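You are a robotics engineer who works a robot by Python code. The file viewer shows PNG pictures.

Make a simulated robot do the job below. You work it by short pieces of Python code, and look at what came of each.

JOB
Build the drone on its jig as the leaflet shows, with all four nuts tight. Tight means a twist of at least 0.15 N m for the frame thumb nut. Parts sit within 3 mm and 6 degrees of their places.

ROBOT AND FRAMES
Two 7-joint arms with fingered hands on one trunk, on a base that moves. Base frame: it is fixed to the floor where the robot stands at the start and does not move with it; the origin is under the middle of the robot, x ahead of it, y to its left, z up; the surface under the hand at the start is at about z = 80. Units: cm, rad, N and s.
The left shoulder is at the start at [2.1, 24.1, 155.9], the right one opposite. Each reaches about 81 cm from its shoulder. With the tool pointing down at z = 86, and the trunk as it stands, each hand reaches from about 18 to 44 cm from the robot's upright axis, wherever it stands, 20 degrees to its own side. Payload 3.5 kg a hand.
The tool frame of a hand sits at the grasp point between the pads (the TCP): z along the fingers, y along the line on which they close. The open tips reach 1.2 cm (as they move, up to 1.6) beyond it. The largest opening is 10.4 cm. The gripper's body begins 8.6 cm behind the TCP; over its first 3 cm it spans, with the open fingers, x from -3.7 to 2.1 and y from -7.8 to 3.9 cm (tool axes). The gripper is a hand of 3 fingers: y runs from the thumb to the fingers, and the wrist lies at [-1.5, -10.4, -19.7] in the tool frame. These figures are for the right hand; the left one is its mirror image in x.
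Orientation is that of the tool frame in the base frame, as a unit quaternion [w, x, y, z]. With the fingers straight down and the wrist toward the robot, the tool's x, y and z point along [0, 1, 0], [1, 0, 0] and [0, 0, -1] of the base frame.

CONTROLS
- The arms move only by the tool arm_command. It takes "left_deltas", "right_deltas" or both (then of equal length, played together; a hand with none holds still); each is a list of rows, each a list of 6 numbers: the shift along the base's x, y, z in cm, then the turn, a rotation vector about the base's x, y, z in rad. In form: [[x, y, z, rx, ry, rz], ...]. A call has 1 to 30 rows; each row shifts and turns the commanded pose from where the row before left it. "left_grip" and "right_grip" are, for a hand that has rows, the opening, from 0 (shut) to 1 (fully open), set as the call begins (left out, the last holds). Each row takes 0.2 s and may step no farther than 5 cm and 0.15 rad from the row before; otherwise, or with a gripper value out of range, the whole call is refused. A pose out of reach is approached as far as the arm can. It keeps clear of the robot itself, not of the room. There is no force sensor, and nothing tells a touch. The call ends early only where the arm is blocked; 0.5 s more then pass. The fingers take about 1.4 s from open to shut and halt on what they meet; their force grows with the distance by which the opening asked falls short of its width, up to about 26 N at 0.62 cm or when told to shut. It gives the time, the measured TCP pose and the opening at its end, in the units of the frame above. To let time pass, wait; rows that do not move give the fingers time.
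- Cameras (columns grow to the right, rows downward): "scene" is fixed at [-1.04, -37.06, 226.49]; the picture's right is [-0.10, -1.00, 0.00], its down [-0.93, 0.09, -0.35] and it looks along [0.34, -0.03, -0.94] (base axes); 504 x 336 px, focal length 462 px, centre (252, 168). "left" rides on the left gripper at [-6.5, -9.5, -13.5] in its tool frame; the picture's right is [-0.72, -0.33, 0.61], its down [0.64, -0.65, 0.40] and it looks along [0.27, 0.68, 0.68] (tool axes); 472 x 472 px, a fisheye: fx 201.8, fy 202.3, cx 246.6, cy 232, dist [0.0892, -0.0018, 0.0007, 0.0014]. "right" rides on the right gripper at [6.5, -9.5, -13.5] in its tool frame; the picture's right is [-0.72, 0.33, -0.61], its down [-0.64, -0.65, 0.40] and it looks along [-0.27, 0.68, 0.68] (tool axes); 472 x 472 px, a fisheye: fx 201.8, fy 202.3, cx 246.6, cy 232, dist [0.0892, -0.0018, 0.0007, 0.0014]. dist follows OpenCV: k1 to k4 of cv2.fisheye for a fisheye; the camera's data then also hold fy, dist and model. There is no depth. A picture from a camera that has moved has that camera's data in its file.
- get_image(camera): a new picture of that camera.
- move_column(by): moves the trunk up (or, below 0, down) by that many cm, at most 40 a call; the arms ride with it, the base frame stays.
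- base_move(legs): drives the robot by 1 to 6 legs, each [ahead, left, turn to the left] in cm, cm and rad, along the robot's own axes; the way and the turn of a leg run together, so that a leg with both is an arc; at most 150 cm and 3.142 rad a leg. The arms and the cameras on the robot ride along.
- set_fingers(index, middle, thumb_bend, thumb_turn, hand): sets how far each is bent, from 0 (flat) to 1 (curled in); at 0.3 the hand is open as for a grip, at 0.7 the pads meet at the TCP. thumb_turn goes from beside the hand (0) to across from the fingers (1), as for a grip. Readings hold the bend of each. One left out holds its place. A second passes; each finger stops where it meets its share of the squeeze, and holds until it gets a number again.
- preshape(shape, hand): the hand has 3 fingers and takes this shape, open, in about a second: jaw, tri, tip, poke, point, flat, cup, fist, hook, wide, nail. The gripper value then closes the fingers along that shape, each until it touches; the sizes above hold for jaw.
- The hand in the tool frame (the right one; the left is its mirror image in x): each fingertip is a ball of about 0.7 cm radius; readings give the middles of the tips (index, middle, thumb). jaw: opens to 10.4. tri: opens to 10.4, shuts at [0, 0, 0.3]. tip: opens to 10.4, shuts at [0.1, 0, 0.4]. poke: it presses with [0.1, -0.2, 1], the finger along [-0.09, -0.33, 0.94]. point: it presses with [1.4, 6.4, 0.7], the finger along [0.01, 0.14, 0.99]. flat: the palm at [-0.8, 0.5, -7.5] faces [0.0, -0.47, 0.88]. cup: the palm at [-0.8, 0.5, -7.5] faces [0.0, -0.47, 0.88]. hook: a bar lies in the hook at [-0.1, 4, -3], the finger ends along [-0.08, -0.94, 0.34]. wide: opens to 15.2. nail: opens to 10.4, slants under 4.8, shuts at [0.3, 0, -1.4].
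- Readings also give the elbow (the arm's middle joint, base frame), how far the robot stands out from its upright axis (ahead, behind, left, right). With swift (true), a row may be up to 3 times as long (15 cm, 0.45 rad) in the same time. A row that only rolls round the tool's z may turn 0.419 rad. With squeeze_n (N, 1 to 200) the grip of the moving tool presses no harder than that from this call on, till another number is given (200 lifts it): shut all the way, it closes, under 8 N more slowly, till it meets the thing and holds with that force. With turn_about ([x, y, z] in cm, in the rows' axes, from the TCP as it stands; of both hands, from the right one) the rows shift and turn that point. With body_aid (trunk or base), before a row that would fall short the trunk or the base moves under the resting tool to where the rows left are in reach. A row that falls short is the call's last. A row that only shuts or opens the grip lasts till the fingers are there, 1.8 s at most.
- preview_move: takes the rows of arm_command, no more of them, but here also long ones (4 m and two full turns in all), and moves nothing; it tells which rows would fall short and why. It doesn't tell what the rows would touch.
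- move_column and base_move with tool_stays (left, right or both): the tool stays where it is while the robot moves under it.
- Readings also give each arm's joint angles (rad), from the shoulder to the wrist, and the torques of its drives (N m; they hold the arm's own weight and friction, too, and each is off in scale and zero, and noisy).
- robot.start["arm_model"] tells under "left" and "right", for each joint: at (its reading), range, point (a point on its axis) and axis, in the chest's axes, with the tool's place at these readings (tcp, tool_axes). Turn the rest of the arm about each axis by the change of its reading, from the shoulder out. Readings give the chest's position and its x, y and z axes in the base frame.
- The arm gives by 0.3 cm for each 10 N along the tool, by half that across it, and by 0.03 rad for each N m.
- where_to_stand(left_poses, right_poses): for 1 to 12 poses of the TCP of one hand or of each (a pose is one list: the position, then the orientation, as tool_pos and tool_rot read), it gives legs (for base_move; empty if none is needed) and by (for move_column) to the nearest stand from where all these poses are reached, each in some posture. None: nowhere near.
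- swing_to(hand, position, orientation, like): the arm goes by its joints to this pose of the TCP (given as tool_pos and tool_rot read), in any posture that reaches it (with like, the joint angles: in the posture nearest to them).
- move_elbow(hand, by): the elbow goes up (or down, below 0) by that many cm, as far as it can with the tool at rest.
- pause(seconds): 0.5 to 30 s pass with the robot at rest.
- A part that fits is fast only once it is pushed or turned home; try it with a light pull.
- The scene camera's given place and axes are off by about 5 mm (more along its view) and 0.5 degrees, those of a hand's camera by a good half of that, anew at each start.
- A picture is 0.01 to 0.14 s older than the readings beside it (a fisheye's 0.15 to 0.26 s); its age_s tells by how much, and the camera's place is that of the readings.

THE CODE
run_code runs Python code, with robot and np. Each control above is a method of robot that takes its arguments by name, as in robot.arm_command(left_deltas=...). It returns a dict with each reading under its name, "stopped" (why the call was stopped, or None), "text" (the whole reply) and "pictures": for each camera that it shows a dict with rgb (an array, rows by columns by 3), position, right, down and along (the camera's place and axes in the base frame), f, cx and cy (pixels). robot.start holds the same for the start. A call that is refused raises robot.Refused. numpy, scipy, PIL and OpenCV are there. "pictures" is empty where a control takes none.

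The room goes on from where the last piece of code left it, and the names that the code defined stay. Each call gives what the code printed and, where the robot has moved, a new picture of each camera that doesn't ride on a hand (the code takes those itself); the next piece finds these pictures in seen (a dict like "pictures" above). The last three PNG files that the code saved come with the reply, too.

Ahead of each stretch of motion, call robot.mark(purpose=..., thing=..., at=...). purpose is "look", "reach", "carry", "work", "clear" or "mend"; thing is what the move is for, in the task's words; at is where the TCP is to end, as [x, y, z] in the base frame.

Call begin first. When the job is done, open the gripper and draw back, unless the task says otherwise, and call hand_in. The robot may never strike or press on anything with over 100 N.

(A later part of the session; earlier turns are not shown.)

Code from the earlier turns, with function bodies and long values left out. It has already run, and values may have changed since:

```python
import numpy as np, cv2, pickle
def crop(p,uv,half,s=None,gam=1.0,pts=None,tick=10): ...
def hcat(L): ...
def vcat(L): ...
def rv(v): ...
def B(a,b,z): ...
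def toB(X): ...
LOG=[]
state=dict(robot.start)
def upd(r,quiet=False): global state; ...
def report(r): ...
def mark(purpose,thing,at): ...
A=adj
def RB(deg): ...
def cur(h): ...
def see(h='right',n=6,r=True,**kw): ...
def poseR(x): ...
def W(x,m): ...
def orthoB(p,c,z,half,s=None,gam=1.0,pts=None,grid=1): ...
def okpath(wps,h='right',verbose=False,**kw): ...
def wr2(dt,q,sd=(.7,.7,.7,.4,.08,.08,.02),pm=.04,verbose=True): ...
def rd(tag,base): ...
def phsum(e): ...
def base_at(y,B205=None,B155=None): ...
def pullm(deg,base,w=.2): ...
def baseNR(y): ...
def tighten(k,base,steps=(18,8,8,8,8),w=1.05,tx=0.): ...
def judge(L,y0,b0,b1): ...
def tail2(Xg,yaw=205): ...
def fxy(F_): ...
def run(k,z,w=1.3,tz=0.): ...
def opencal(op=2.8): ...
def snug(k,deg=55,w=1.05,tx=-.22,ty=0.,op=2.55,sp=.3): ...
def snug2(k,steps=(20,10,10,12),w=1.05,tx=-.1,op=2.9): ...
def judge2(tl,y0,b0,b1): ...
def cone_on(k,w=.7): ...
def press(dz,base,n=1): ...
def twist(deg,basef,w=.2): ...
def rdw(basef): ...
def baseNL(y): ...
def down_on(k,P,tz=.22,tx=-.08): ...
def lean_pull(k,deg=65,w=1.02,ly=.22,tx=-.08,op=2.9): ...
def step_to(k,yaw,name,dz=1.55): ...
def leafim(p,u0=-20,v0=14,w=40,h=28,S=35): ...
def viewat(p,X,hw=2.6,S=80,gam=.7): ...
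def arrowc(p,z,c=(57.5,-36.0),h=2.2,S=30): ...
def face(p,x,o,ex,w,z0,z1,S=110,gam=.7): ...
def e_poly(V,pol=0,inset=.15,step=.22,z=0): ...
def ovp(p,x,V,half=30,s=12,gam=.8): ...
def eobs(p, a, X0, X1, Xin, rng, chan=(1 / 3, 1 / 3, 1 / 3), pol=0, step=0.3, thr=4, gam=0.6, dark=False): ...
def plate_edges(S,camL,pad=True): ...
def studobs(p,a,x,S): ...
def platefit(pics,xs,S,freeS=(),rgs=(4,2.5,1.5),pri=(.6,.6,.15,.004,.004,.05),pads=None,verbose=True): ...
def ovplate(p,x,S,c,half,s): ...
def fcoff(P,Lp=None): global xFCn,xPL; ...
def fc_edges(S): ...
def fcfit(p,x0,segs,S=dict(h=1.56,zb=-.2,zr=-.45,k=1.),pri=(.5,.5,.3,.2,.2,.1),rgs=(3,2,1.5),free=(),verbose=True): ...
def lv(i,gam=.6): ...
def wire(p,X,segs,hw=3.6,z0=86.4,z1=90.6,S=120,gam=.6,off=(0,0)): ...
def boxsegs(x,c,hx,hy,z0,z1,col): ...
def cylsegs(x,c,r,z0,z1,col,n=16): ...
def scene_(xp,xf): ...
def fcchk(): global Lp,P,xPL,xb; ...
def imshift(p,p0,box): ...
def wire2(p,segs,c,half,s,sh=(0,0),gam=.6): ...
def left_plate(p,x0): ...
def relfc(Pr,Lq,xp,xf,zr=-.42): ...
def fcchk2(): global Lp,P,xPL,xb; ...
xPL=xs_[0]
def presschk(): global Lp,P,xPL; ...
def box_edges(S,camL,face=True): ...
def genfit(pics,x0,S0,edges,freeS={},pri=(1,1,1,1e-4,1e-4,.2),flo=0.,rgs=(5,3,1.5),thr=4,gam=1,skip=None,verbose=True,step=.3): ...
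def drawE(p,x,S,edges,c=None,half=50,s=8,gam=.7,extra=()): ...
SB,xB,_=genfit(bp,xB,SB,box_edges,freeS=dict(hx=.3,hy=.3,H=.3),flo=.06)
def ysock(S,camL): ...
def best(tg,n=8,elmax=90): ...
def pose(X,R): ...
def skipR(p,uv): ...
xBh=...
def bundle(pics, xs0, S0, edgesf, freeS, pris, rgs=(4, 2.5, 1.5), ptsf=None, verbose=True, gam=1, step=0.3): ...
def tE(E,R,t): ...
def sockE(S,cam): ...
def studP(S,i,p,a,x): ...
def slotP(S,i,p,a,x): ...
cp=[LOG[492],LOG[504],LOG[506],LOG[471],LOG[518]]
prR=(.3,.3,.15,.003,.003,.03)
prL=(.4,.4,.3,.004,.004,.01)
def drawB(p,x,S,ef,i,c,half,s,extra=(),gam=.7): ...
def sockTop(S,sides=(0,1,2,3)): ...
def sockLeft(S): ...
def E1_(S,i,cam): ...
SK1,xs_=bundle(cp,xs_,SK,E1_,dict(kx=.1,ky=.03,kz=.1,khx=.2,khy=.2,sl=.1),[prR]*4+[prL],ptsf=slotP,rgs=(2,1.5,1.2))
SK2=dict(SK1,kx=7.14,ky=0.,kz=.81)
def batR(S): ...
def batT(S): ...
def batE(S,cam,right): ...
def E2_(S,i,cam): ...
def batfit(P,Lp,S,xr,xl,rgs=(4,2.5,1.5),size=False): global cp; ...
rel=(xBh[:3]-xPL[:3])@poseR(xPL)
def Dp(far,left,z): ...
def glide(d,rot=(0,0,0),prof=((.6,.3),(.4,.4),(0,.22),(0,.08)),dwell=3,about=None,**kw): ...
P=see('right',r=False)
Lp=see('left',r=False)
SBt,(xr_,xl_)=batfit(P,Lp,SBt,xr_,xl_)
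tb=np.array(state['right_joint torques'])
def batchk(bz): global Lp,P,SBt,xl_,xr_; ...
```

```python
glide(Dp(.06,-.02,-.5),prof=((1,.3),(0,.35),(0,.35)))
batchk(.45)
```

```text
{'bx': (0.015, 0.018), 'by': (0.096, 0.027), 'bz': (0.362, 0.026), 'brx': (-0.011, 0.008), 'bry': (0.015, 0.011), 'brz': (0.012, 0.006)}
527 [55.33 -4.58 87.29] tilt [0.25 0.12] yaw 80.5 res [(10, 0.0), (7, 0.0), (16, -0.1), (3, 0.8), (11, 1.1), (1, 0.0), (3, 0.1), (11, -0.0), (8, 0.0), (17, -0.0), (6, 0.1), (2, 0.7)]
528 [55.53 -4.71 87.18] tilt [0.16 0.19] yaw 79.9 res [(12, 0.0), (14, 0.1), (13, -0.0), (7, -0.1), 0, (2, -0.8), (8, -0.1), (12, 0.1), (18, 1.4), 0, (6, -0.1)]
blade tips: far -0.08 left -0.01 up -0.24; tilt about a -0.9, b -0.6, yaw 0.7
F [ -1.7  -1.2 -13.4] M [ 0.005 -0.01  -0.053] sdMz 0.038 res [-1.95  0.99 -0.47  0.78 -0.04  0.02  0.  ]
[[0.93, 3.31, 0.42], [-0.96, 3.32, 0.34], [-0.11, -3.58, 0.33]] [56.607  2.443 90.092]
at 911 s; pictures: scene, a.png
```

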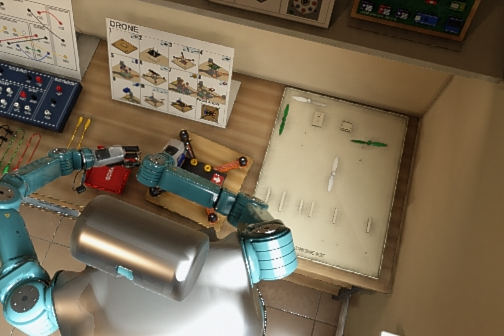

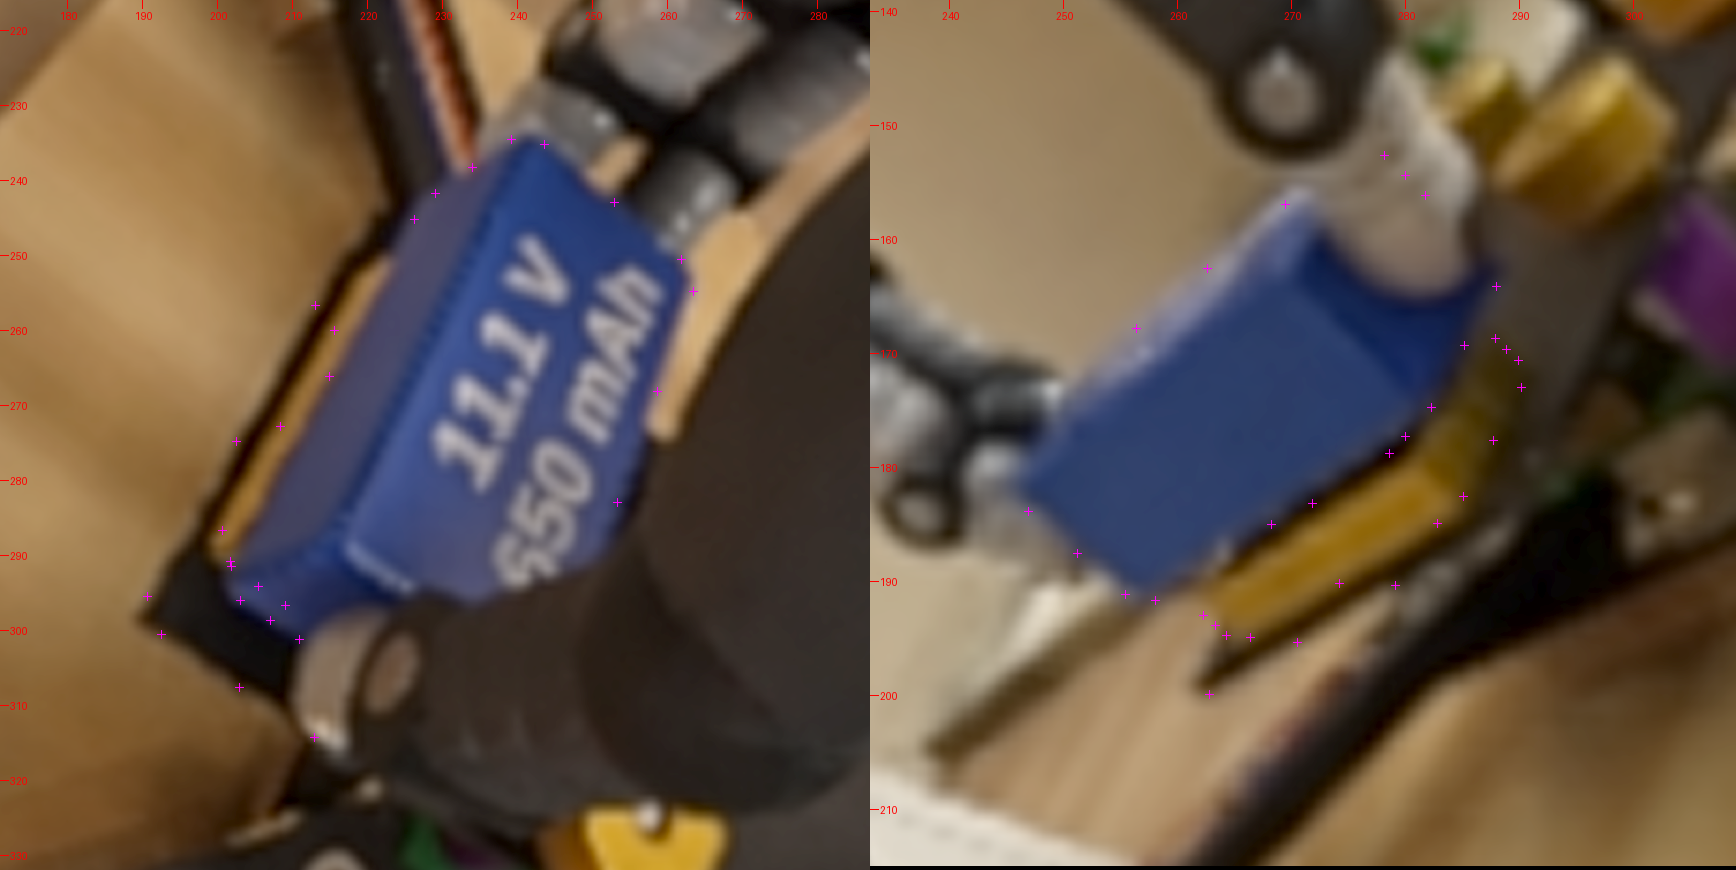

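```python
def batfit2(P,Lp,S,xr,xl,rgs=(3,2,1.5)):
    global cp
    cp=[P,Lp];fs=dict(bx=.5,by=.5,bz=.5,brx=.06,bry=.1,brz=.04)
    def EE(S,i,cam):
        E=E2_(S,i,cam)
        if i==0:E=E[:4]+E[6:]
        return E
    S1,xs=bundle(cp,[xr,xl],S,EE,fs,[prR,prL],ptsf=studP,rgs=rgs)
    c=[(batT(S1)+batR(S1)@[i*2.2,j*1.3,-S1['bH']/2])[2]-S1['kz'] for i,j in((1,1),(1,-1),(-1,-1),(-1,1))]
    print('gap FL FR NR NL',np.round(c,2),'tilt about a %.1f, b %.1f, yaw %.1f'%(-np.degrees(S1['bry']),np.degrees(S1['brx']),np.degrees(S1['brz'])))
    return S1,xs
for i in(523,525,527):
    S_=dict(SBt,bz={523:.9,525:.64,527:.45}[i],bry=-.03 if i==527 else 0);Sq,_=batfit2(LOG[i],LOG[i+1],S_,xr_,xl_)
Xs=W(xl_,[7.14,0,1])
vcat([hcat([wire(LOG[i],Xs,[],hw=4,z0=86.6,z1=91.8,S=75) for i in(524,526,528)]),hcat([crop(A(LOG[i]),(232,268),45,s=6.66,gam=.7) for i in(523,525,527)])]).save('a.png')
```

```text
{'bx': (0.045, 0.019), 'by': (-0.003, 0.03), 'bz': (0.896, 0.026), 'brx': (-0.009, 0.008), 'bry': (-0.011, 0.01), 'brz': (-0.013, 0.006)}
523 [55.32 -4.53 87.21] tilt [0.25 0.14] yaw 80.7 res [(11, -0.0), (7, 0.2), (16, -0.0), 0, (3, -0.2), (11, 0.2), (8, -0.0), (18, 0.1), (6, -0.0), (2, 0.9)]
524 [55.38 -4.61 87.18] tilt [0.12 0.2 ] yaw 80.1 res [(12, -0.0), (14, 0.0), (13, 0.0), (7, -0.1), (2, -0.1), (2, -0.2), (7, 0.4), (12, 0.0), (18, -0.0), 0, (6, 0.1)]
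gap FL FR NR NL [0.93 0.9  0.86 0.89] tilt about a 0.7, b -0.5, yaw -0.8
{'bx': (0.054, 0.019), 'by': (0.174, 0.028), 'bz': (0.632, 0.025), 'brx': (-0.017, 0.007), 'bry': (-0.007, 0.01), 'brz': (0.007, 0.005)}
525 [55.27 -4.64 87.21] tilt [0.2  0.15] yaw 80.5 res [(11, 0.0), (7, 0.0), (15, -0.0), (2, 1.6), (3, -0.1), (11, -0.1), (8, 0.0), (18, 0.1), (6, -0.2), (2, 0.8)]
526 [55.45 -4.63 87.19] tilt [0.07 0.28] yaw 80.0 res [(12, -0.0), (14, 0.1), (13, 0.1), (7, -0.3), (2, 0.0), (2, -0.4), (8, 0.1), (12, 0.0), (16, -0.1), 0, (6, 0.0)]
gap FL FR NR NL [0.68 0.66 0.59 0.6 ] tilt about a 0.4, b -1.0, yaw 0.4
{'bx': (0.033, 0.019), 'by': (0.109, 0.028), 'bz': (0.357, 0.026), 'brx': (-0.008, 0.008), 'bry': (0.027, 0.013), 'brz': (0.009, 0.006)}
527 [55.32 -4.58 87.34] tilt [0.17 0.21] yaw 80.5 res [(11, 0.0), (6, 0.0), (16, 0.0), (3, 0.3), (3, -0.0), (11, -0.0), (8, -0.0), (17, -0.0), (6, 0.1), (2, 1.1)]
528 [55.53 -4.74 87.19] tilt [0.05 0.2 ] yaw 79.5 res [(12, -0.0), (14, 0.1), (13, 0.0), (7, -0.1), 0, (2, -0.8), (8, -0.1), (12, 0.1), (18, 1.2), 0, (6, -0.0)]
gap FL FR NR NL [0.34 0.41 0.38 0.31] tilt about a -1.5, b -0.4, yaw 0.5
at 911 s; pictures: a.png
```

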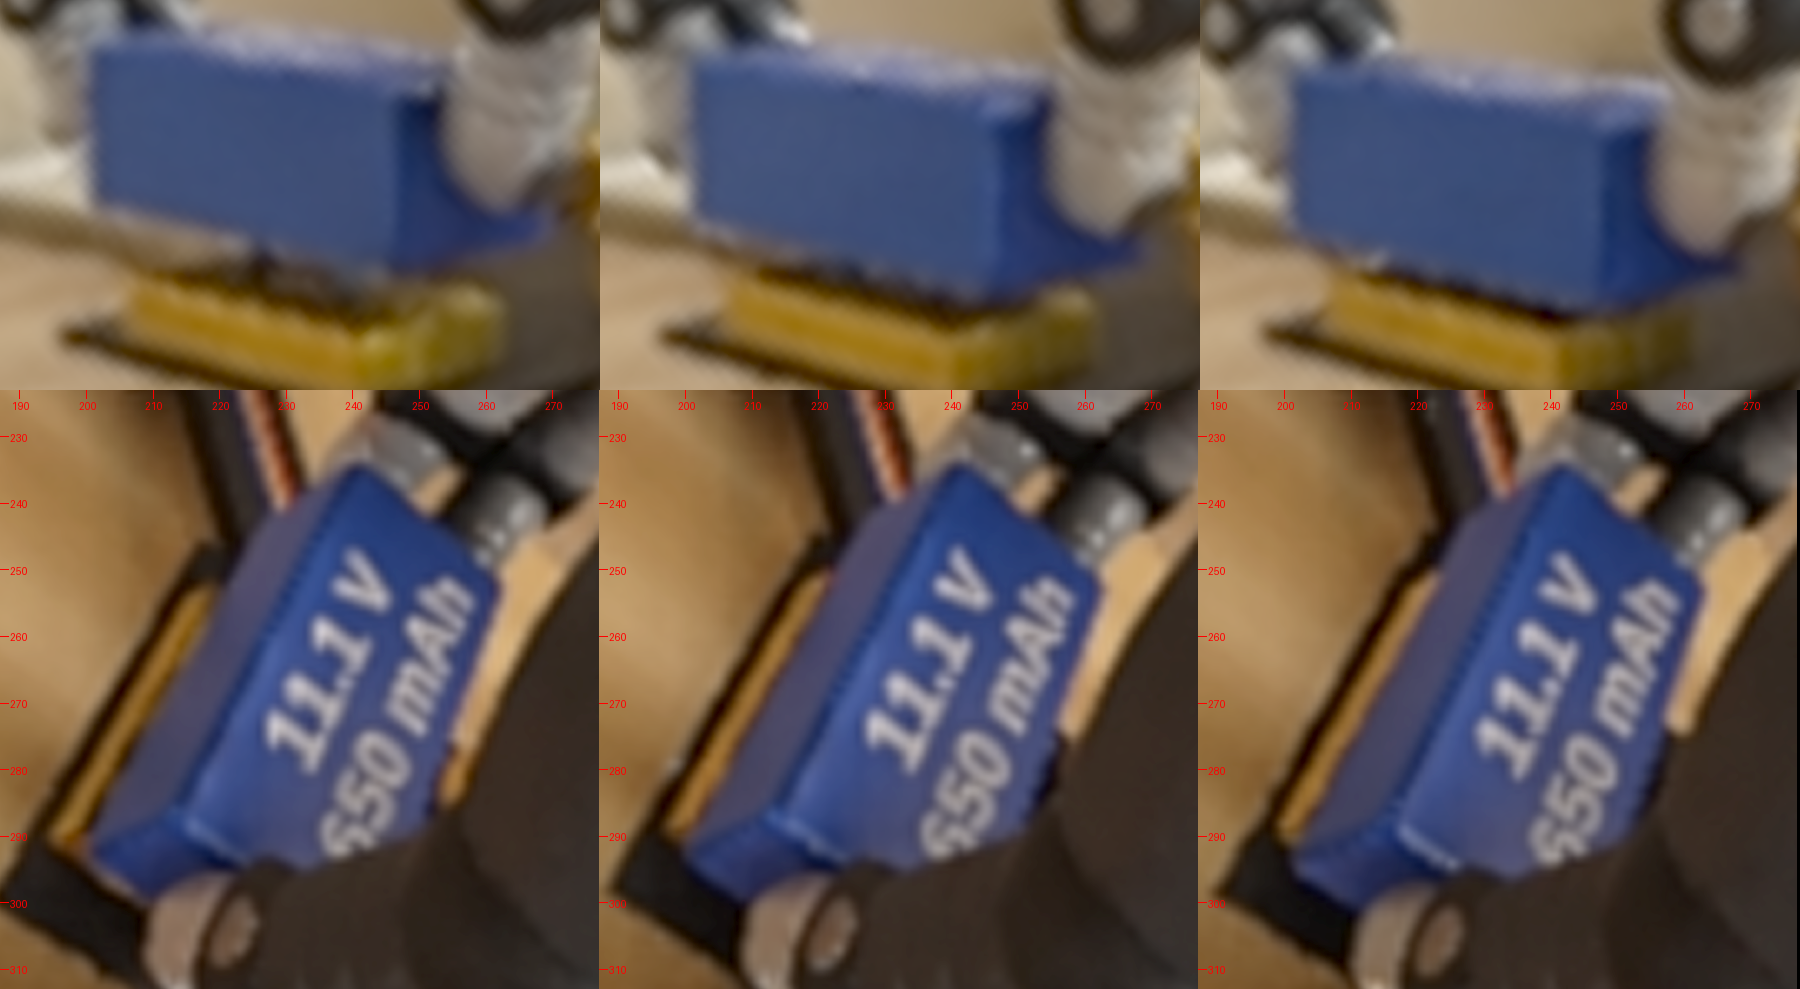

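```python
glide(Dp(.04,0,-.75),prof=((1,.3),(0,.35),(0,.35)))
P=see('right',r=False);Lp=see('left',r=False)
wr2(np.array(state['right_joint torques'])-tb,state['right_joint angles']);print(state['right_fingertips'],toB(cur('right')[0]))
SBt,(xr_,xl_)=batfit2(P,Lp,dict(SBt,bz=.1,bry=0),xr_,xl_)
vcat([hcat([wire(LOG[i],Xs,[],hw=4,z0=86.6,z1=91.8,S=100) for i in(528,Lp['i'])]),hcat([crop(A(LOG[i]),(232,268),45,s=8.88,gam=.7) for i in(527,P['i'])])]).save('a.png')
```

```text
F [ -0.2  -0.2 -20.6] M [ 0.006 -0.014 -0.063] sdMz 0.038 res [-2.49  1.06 -0.88  0.91 -0.06  0.03  0.  ]
[[0.93, 3.31, 0.42], [-0.9, 3.3, 0.24], [-0.04, -3.62, 0.35]] [56.632  2.462 89.635]
{'bx': (0.012, 0.018), 'by': (0.064, 0.03), 'bz': (0.087, 0.024), 'brx': (-0.021, 0.007), 'bry': (-0.007, 0.011), 'brz': (0.016, 0.006)}
529 [55.32 -4.62 87.12] tilt [0.14 0.12] yaw 80.7 res [(11, -0.0), (7, 0.0), (16, -0.0), (3, 0.1), (2, 0.1), (11, -0.3), (8, 0.0), (16, -0.1), (6, 0.1), (2, 0.7)]
530 [55.49 -4.72 87.21] tilt [0.06 0.2 ] yaw 80.0 res [(12, -0.0), (14, 0.0), (13, 0.1), (2, 0.0), 0, (2, -0.2), (8, -0.0), (12, 0.0), (18, -0.0), 0, (6, 0.0)]
gap FL FR NR NL [0.14 0.12 0.03 0.05] tilt about a 0.4, b -1.2, yaw 0.9
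at 912 s; pictures: scene, a.png
```

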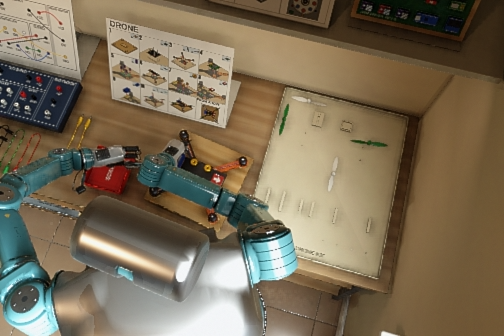

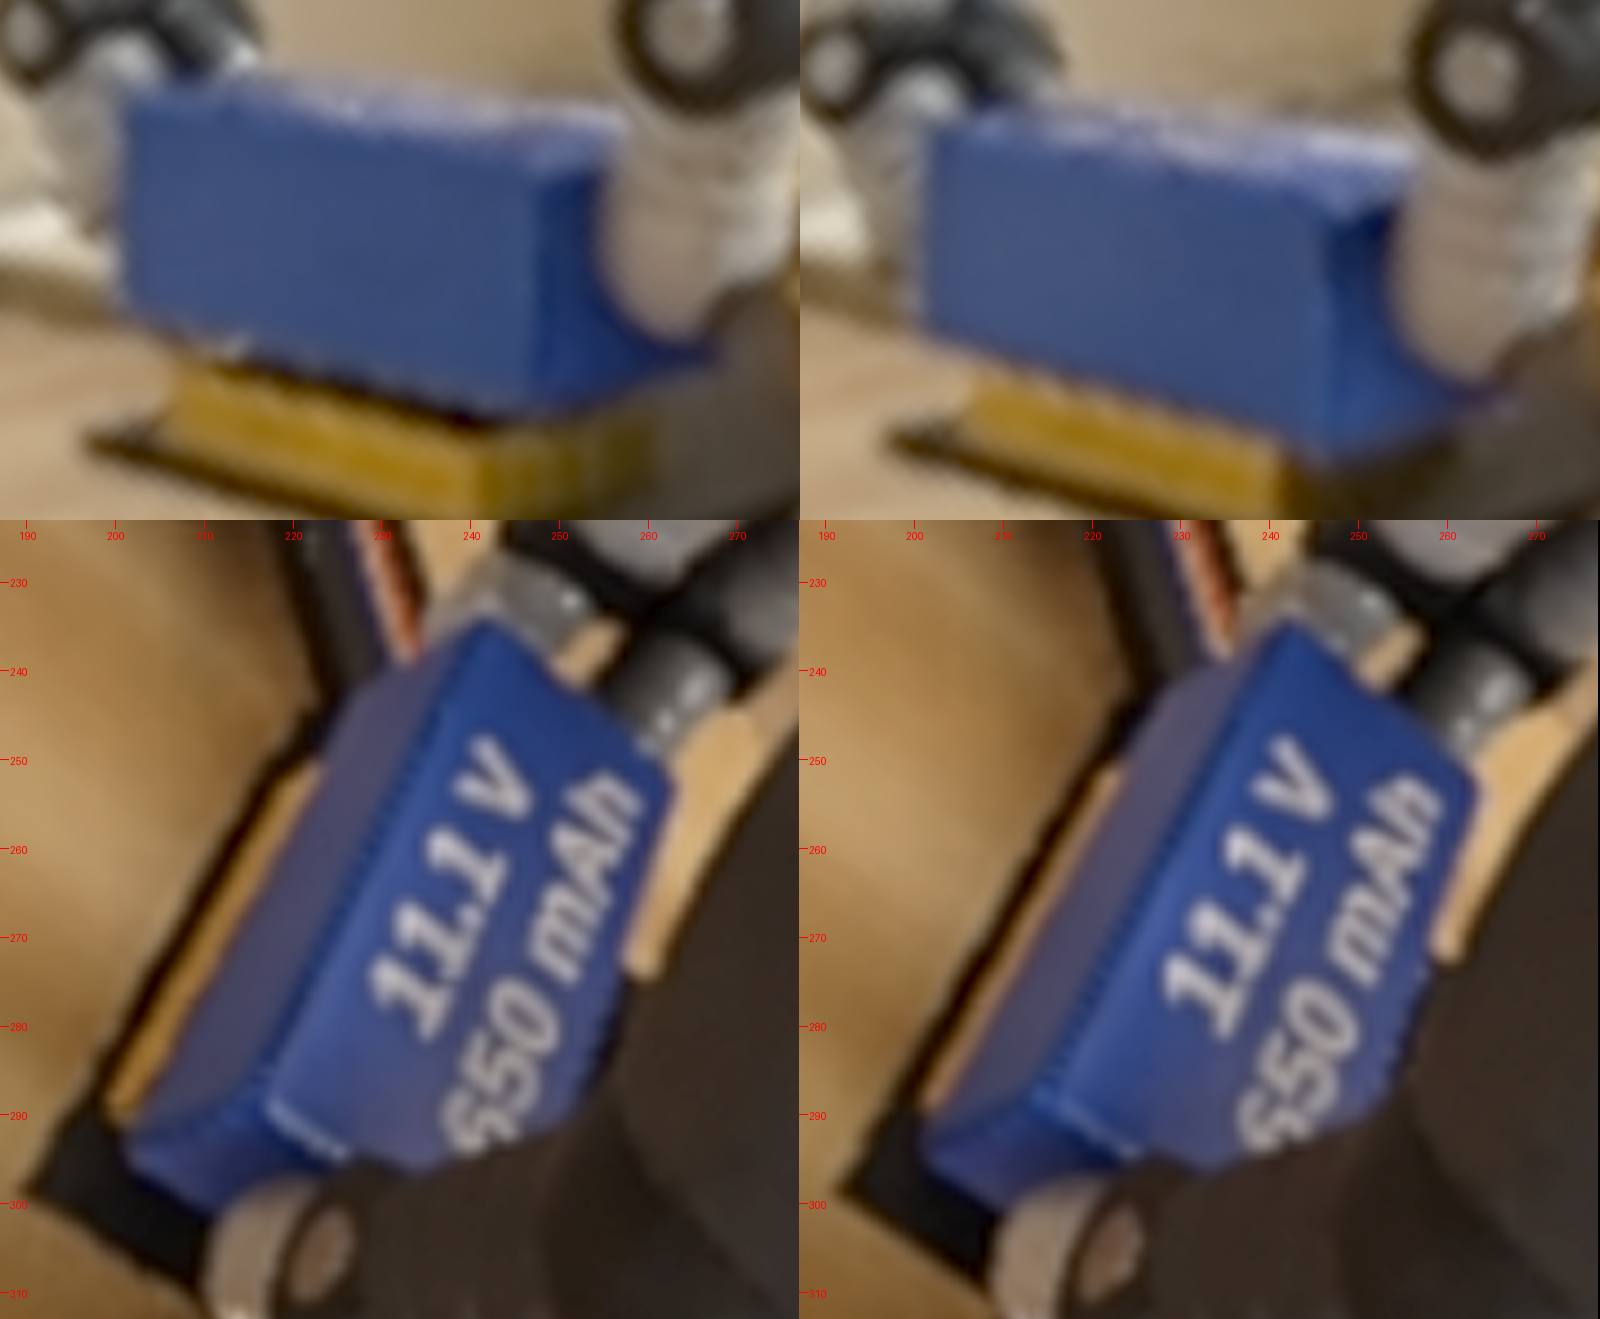

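```python
glide(Dp(0,0,-.32),prof=((1,.5),(0,.5)))
P=see('right',r=False);Lp=see('left',r=False)
wr2(np.array(state['right_joint torques'])-tb,state['right_joint angles']);print(state['right_fingertips'],toB(cur('right')[0]))
SBt,(xr_,xl_)=batfit2(P,Lp,dict(SBt,bz=.05,bry=0),xr_,xl_)
print(imshift(Lp,LOG[530],(246,165,275,186)).round(2),imshift(Lp,LOG[530],(262,188,290,203)).round(2))
hcat([wire(LOG[i],Xs,[],hw=4,z0=86.6,z1=91.8,S=100) for i in(530,Lp['i'])]).save('a.png')
```

```text
F [ -0.9   0.9 -25.4] M [ 0.01  -0.017 -0.018] sdMz 0.038 res [-3.39  1.01 -0.84  1.08 -0.08  0.04  0.  ]
[[0.79, 3.29, 0.36], [-0.9, 3.3, 0.24], [-0.04, -3.62, 0.35]] [56.664  2.493 89.583]
{'bx': (0.01, 0.019), 'by': (0.069, 0.032), 'bz': (0.089, 0.025), 'brx': (-0.028, 0.008), 'bry': (-0.005, 0.011), 'brz': (0.021, 0.006)}
531 [55.33 -4.62 87.08] tilt [0.05 0.13] yaw 80.5 res [(11, 0.1), (7, 0.0), (15, -0.0), (3, 0.1), (3, 0.2), (11, -0.2), (8, 0.0), (16, -0.1), (6, 0.3), (2, 0.5)]
532 [55.57 -4.78 87.18] tilt [0.05 0.21] yaw 79.9 res [(11, 0.0), (14, 0.0), (13, -0.0), (2, -0.3), 0, (1, -0.5), (7, -0.1), (12, 0.0), (18, 0.0), 0, (6, -0.0)]
gap FL FR NR NL [0.16 0.14 0.02 0.04] tilt about a 0.3, b -1.6, yaw 1.2
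[0.03 0.21 0.98] [0.1  0.1  1.01]
at 913 s; pictures: scene, a.png
```

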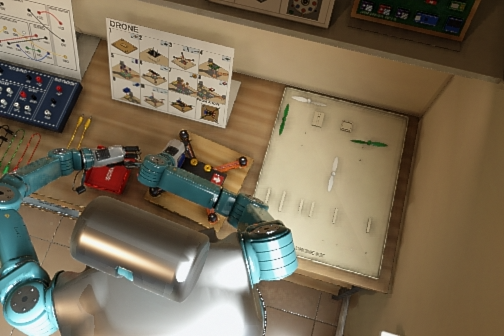

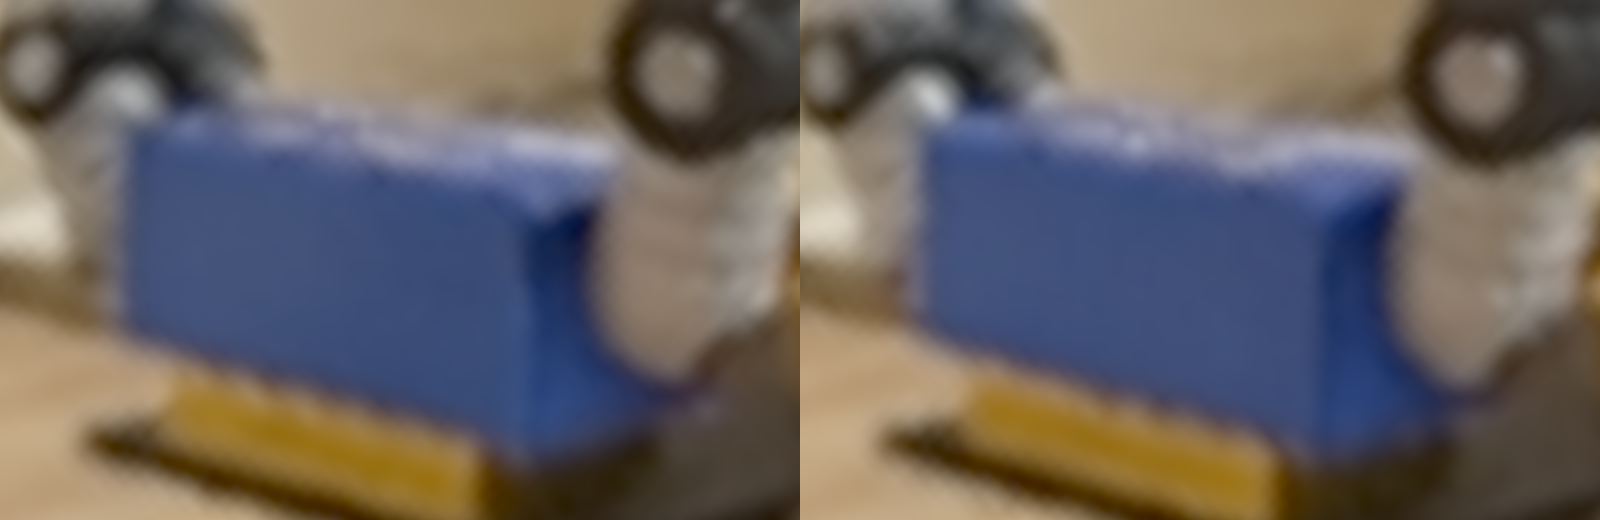

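```python
def hubE(S,cam):
    # silhouette of hub and dome; origin on the underside
    d=np.r_[cam[:2],0];d/=np.linalg.norm(d);n=np.cross([0,0,1],d);el=np.arctan2(cam[2]-1,np.hypot(*cam[:2]));r,h1,h2=S['r'],S['h1'],S['h2'];ch=S['ch'];E=[]
    U=-np.sin(el)*d+np.cos(el)*np.array([0,0,1.])
    zz=np.linspace(0,1,40);pr=np.r_[np.c_[[r,r],[0,h1]],np.c_[r*(1-zz**S['e'])**S['f'],h1+zz*(h2-h1)]]
    def sup(t):
        m=np.cos(t)*n+np.sin(t)*U;mh=np.r_[m[:2],0];L=np.linalg.norm(mh);k=np.argmax(pr[:,0]*L+pr[:,1]*m[2]);return pr[k,0]*mh/L+[0,0,pr[k,1]],m
    for t in S['ts']:
        X,m=sup(np.radians(t));tn=np.cross(m,np.cross(n,U));E.append((X-.04*tn,X+.04*tn,X-.3*m,1,ch))
    return E
SG=dict(r=.66,h1=.9,h2=1.9,e=2.,f=.7,ch=(-.8,.4,-.3),ts=(15,35,55,75,90,105,125,145,165,215,235,255,270,285,305,325))
PR={}
for nm,X_,ids in(('g1',B(83.4,-26.1,80.45),(37,38,36,425,426,129,131)),('g2',B(82,-56,80.45),(145,142,144,139,92,52,91,53))):
    ims=[]
    tg=X_+[0,0,1]
    for i in ids[:8]:ims.append(viewat(LOG[i],tg,hw=1.6,S=70))
    PR[nm]=hcat(ims)
vcat(list(PR.values())).save('a.png')
hcat([orthoB(LOG[143],(82,-56),81.15,7,s=55),orthoB(LOG[131],(69,-47),81.15,7,s=55)]).save('b.png')
hcat([orthoB(LOG[38],(83.4,-26.1),81.15,7,s=55),orthoB(LOG[36],(92.5,-33),81.15,7,s=55)]).save('c.png')
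```

```text
at 913 s; pictures: a.png, b.png, c.png
```

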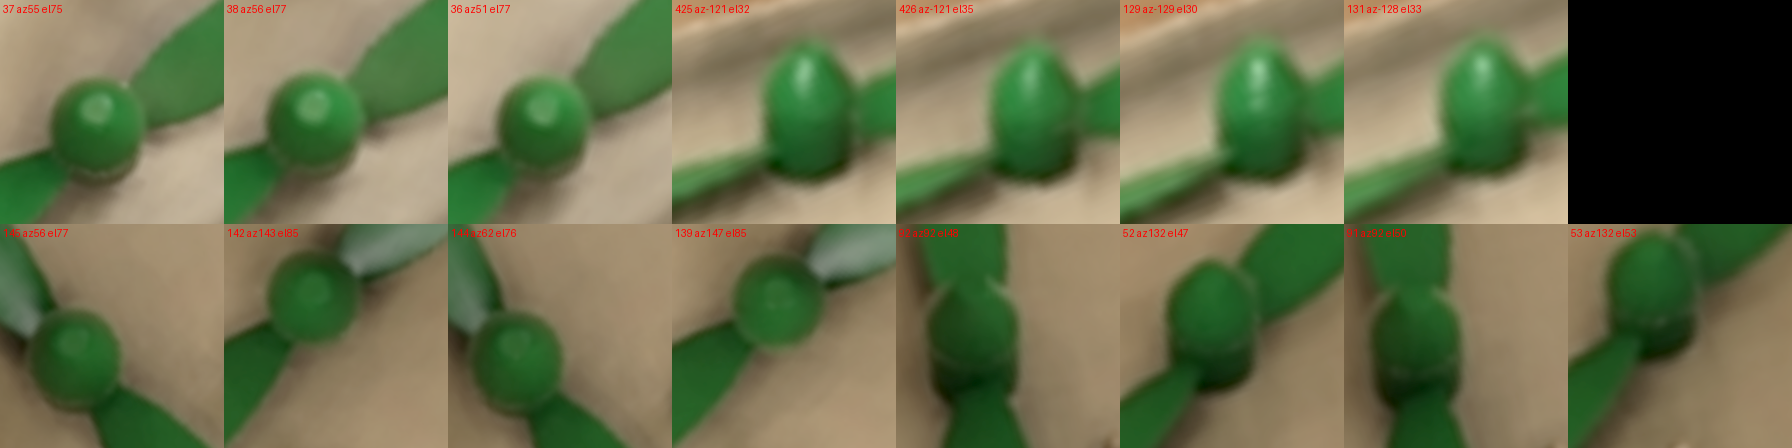

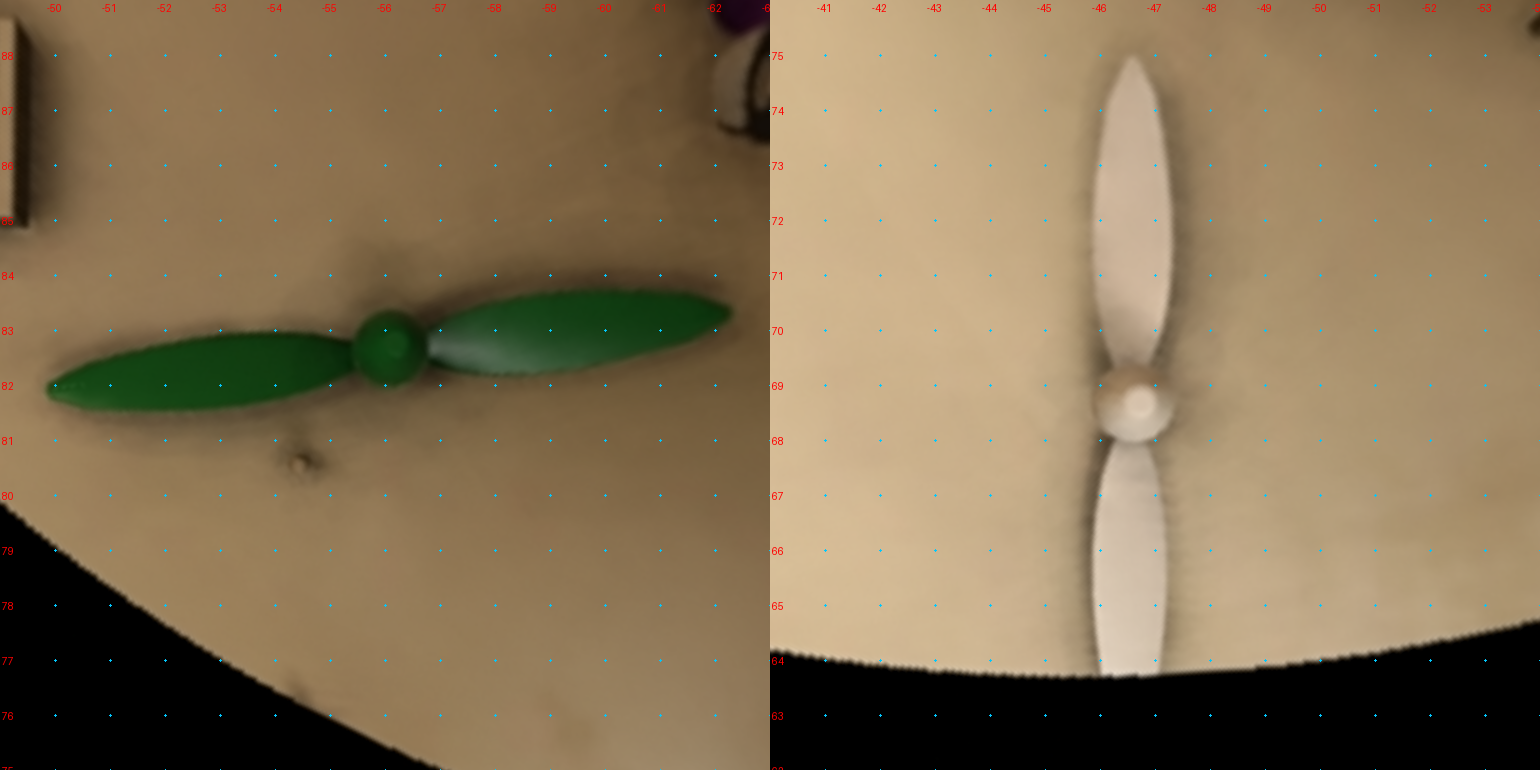

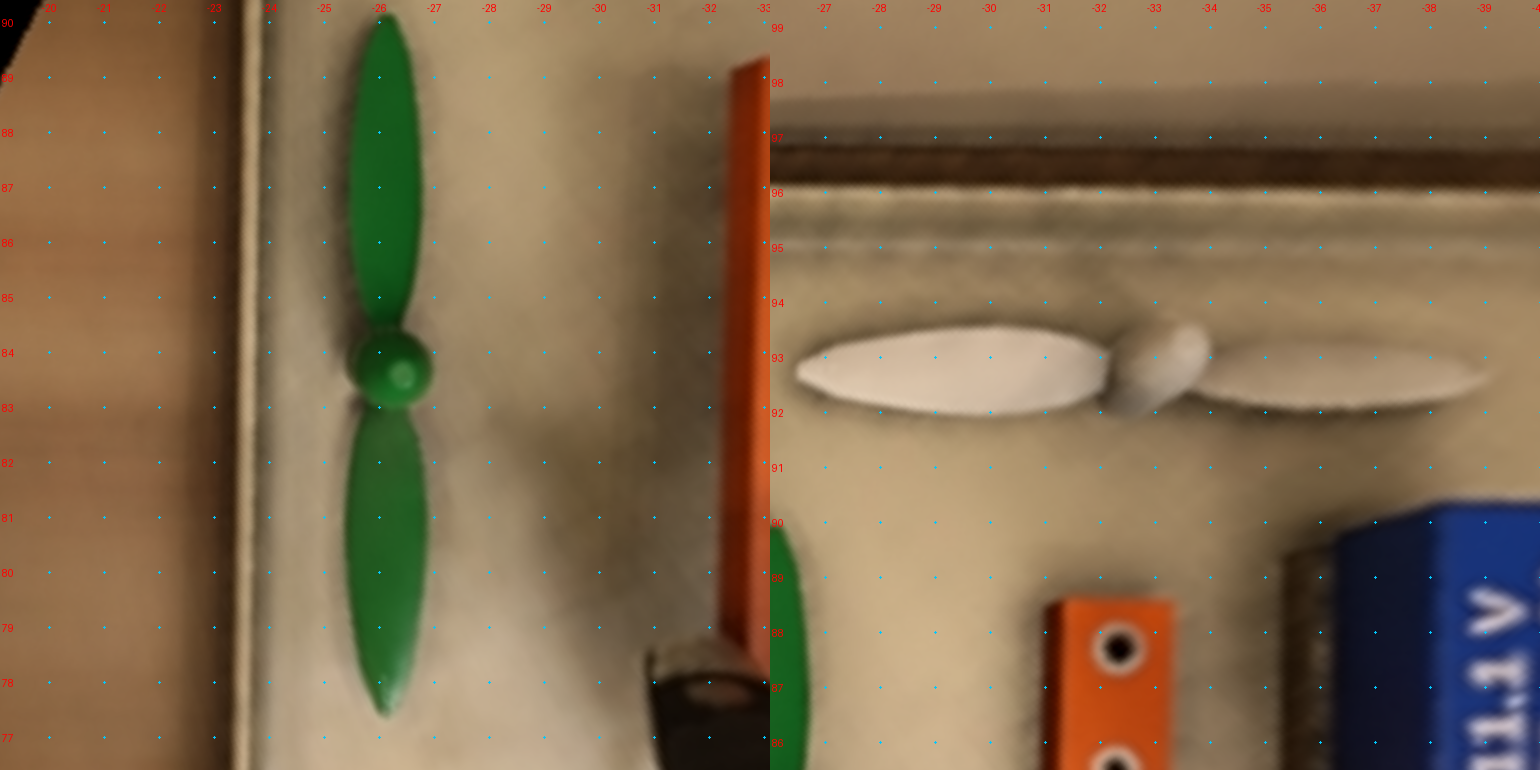

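```python
RS=(1.3,2.,3.,4.,5.,5.8)
def bladeE(S,cam,sides=(1,-1)):
    E=[];ch=S['ch']
    for s in sides:
        for e in(1,-1):
            Pn=[]
            for j,r in enumerate(RS):
                b=S['sg']*(S['p0']+S['p1']*(r-3));w=S['w%d'%j];Pn.append(np.array([s*r,s*e*w*np.cos(b),S['zb']+e*w*np.sin(b)]))
            for j in range(len(RS)-1):E.append((Pn[j]+.15*(Pn[j+1]-Pn[j]),Pn[j]+.85*(Pn[j+1]-Pn[j]),np.array([s*(RS[j]+RS[j+1])/2,0,S['zb']]),1,ch))
        E.append((np.array([s*S['Rt'],-.04,S['zb']]),np.array([s*S['Rt'],.04,S['zb']]),np.array([0,0,S['zb']]),1,ch))
    return E
def propE(S,cam):
    E=hubE(S,cam)
    # leave out the parts of the hub's outline that lie over a blade
    def over(X):
        v=X-cam;Y=cam+v*(S['zb']-cam[2])/v[2];return abs(Y[1])<.3+.3*min(1.5,max(0,abs(Y[0])-.3)) and abs(Y[0])>.3
    return [e for e,o in zip(E,propE.mask(S,cam,E,over)) if not o]+bladeE(S,cam)
_mc={}
def _m(S,cam,E,over):
    k=tuple(np.round(cam,4))+(len(E),)
    if k not in _mc:_mc[k]=[over(e[0]) for e in E]
    return _mc[k]
propE.mask=_m
SG=dict(r=.66,h1=.85,h2=1.75,e=2.,f=.7,ch=(-.8,.4,-.3),ts=tuple(range(0,360,18)),sg=1,p0=0.,p1=0.,zb=.65,Rt=6.35,w0=.5,w1=.68,w2=.73,w3=.7,w4=.56,w5=.33)
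fs=dict(r=.05,h1=.2,h2=.2,p0=.4,p1=.1,zb=.2,Rt=.2,w0=.1,w1=.1,w2=.1,w3=.1,w4=.1,w5=.1)
gp2=[LOG[i] for i in(145,142,144,139,52,53,91)];gp1=[LOG[i] for i in(37,38,425,426,129,131)]
SG2,xg2,_=genfit(gp2,np.r_[B(82.65,-56.1,80.45),0,0,np.radians(96.5)],SG,propE,freeS=fs,pri=(.5,.5,.03,1e-4,1e-4,.05),flo=.08,rgs=(4,2.5,1.5),thr=2,step=.35)
SG1,xg1,_=genfit(gp1,np.r_[B(83.75,-26.15,80.45),0,0,0],SG2,propE,freeS=fs,pri=(.5,.5,.03,1e-4,1e-4,.05),flo=.08,rgs=(4,2.5,1.5),thr=2,step=.35)
hcat([drawE(LOG[52],xg2,SG2,propE,half=50,s=6),drawE(LOG[425],xg1,SG1,propE,half=50,s=6),drawE(LOG[145],xg2,SG2,propE,half=50,s=6)]).save('a.png')
```

```text
[145, 142, 144, 139, 52, 53, 91] [ 82.631 -56.103  80.454] tilt [-0. -0.] yaw 96.4 {'r': 0.65, 'h1': 1.02, 'h2': 1.99, 'p0': 0.32, 'p1': -0.04, 'zb': 0.43, 'Rt': 6.35, 'w0': 0.58, 'w1': 0.71, 'w2': 0.76, 'w3': 0.69, 'w4': 0.56, 'w5': 0.39} [[2, 2, 2, 2, 2, 2, 2, 2, 2, 2, 2, 2, 2, 3, 3, 3, 1, 2, 3, 3, 3, 2, 0, 2, 3, 3, 3, 2, 2, 3, 3, 3, 2, 2], [2, 2, 2, 2, 2, 2, 2, 2, 2, 2, 2, 2, 2, 2, 3, 3, 3, 2, 2, 3, 3, 3, 2, 2, 2, 3, 3, 3, 2, 2, 3, 3, 3, 2, 2], [2, 2, 2, 2, 2, 2, 2, 2, 2, 2, 2, 2, 2, 3, 3, 3, 2, 2, 3, 3, 3, 2, 2, 2, 3, 3, 3, 2, 2, 3, 3, 3, 2, 2], [2, 2, 2, 2, 2, 2, 2, 2, 2, 2, 2, 2, 2, 3, 3, 3, 2, 2, 3, 3, 3, 2, 2, 2, 3, 3, 3, 2, 2, 3, 3, 3, 2, 2], [2, 2, 2, 2, 2, 2, 2, 2, 2, 2, 2, 2, 2, 2, 2, 3, 3, 2, 2, 2, 3, 3, 3, 2, 2, 2, 3, 3, 3, 2, 2, 3, 3, 3, 2, 2], [2, 2, 2, 2, 2, 2, 2, 2, 2, 2, 2, 2, 2, 2, 3, 3, 1, 2, 2, 3, 3, 3, 2, 2, 2, 3, 3, 3, 2, 2, 3, 3, 3, 2, 2], [2, 2, 2, 2, 2, 2, 2, 2, 2, 2, 2, 3, 3, 3, 2, 2, 3, 3, 3, 2, 2, 2, 3, 3, 3, 2, 2, 3, 3, 3, 2, 2]] med 0.39
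[37, 38, 425, 426, 129, 131] [ 83.843 -26.076  80.476] tilt [ 0. -0.] yaw -0.1 {'r': 0.66, 'h1': 0.98, 'h2': 1.92, 'p0': 0.32, 'p1': -0.05, 'zb': 0.4, 'Rt': 6.35, 'w0': 0.57, 'w1': 0.69, 'w2': 0.75, 'w3': 0.69, 'w4': 0.56, 'w5': 0.39} [[2, 2, 2, 2, 2, 2, 2, 2, 2, 2, 2, 2, 2, 2, 2, 3, 3, 3, 2, 2, 3, 3, 3, 2, 2, 2, 3, 3, 3, 1, 2, 3, 3, 3, 2, 2], [2, 2, 2, 2, 2, 2, 2, 1, 2, 2, 2, 2, 2, 2, 3, 3, 3, 2, 2, 3, 3, 3, 2, 2, 2, 3, 3, 3, 2, 2, 3, 3, 3, 2, 2], [2, 2, 2, 2, 2, 2, 2, 2, 2, 2, 2, 2, 2, 2, 2, 2, 2, 2, 2, 3, 3, 3, 2, 2, 3, 3, 3, 2, 2, 0, 0, 0, 0, 1, 2, 3, 3, 3, 2, 2], [2, 2, 2, 2, 2, 2, 2, 2, 2, 2, 2, 2, 2, 2, 2, 2, 2, 2, 2, 3, 3, 3, 2, 2, 3, 3, 3, 2, 2, 0, 0, 0, 0, 1, 2, 3, 3, 3, 2, 2], [2, 2, 2, 2, 2, 2, 2, 2, 2, 2, 2, 2, 2, 2, 2, 2, 2, 2, 2, 3, 3, 3, 2, 2, 3, 3, 3, 2, 2, 0, 0, 0, 0, 1, 2, 3, 3, 3, 2, 2], [2, 2, 2, 2, 2, 2, 2, 2, 2, 2, 2, 2, 2, 2, 2, 2, 2, 2, 3, 3, 3, 2, 2, 3, 3, 3, 1, 2, 0, 0, 0, 0, 0, 2, 3, 3, 3, 2, 2]] med 0.28
at 913 s; pictures: a.png
```

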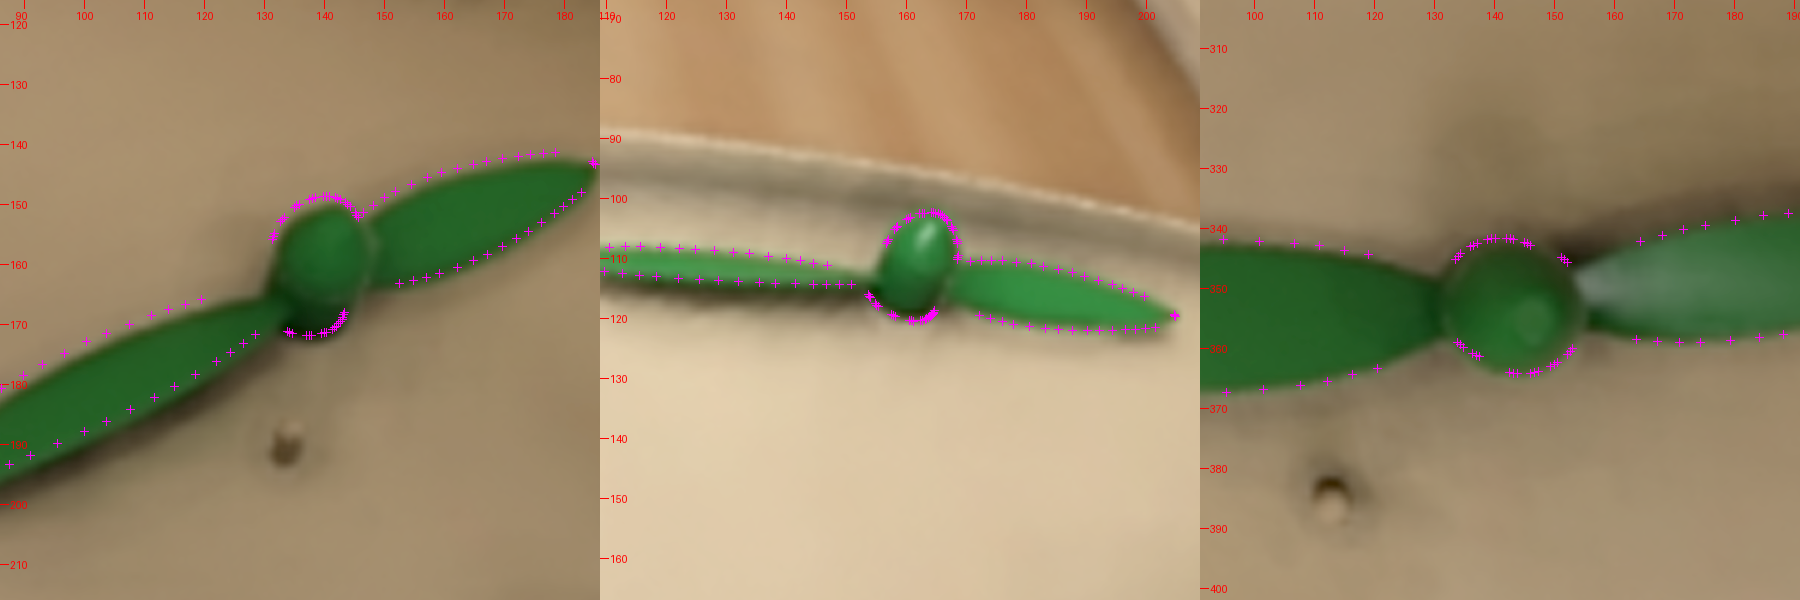

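```python
SGm=dict(SG1,h1=.95,h2=1.94,zb=.41,r=.655)
X,R=cur('right');mark('clear','battery',X+[0,0,4])
report(upd(robot.arm_command(right_deltas=[[0,0,.7,0,0,0],[0,0,.65,0,0,0]])))
report(upd(robot.arm_command(right_deltas=[[0.]*6,[0,0,1.2,0,0,0],[0,0,2.2,0,0,0]],right_grip=6.8/10.4)))
P=see('right',r=False);Lp=see('left',r=False);Pbat=P;Lbat=Lp
SBt,(xr_,xl_)=batfit2(P,Lp,dict(SBt,bz=.05,bry=0,brx=0),xr_,xl_)
X,R=cur('right');print(toB(X))
Xg=np.r_[xg2[:2],81.68]-RB(6.4)@np.array([0,.12,0])
wps=[(B(60,-12,95),RB(2)),(B(76,-48,91),RB(6.4)),(Xg+[0,0,3.2],RB(6.4))]
print(okpath(wps,verbose=True))
hcat([wire(Lp,Xs,[],hw=4,z0=86.6,z1=91.8,S=100),crop(A(P),(215,280),55,s=8,gam=.7)]).save('a.png')
```

```text
{'bx': (-0.036, 0.022), 'by': (-0.177, 0.055), 'bz': (0.081, 0.027), 'brx': (-0.019, 0.008), 'bry': (-0.017, 0.011), 'brz': (0.004, 0.007)}
533 [55.41 -4.68 87.78] tilt [0.2  0.09] yaw 80.6 res [(11, 0.0), (8, 0.1), (16, 0.0), 0, 0, (11, 0.5), (8, 0.0), (16, 0.1), (3, 0.4)]
534 [55.3  -4.58 87.16] tilt [-0.1   0.21] yaw 80.3 res [(12, -0.0), (14, -0.0), (13, -0.0), (1, -0.4), 0, (2, 0.5), (8, -0.0), (12, 0.0), (18, 0.1), (3, 0.6), (6, -0.0)]
gap FL FR NR NL [0.14 0.1  0.02 0.06] tilt about a 1.0, b -1.1, yaw 0.2
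[56.584  2.347 93.188]
19 ['every row is in reach']
True
at 915 s; pictures: scene, a.png
```

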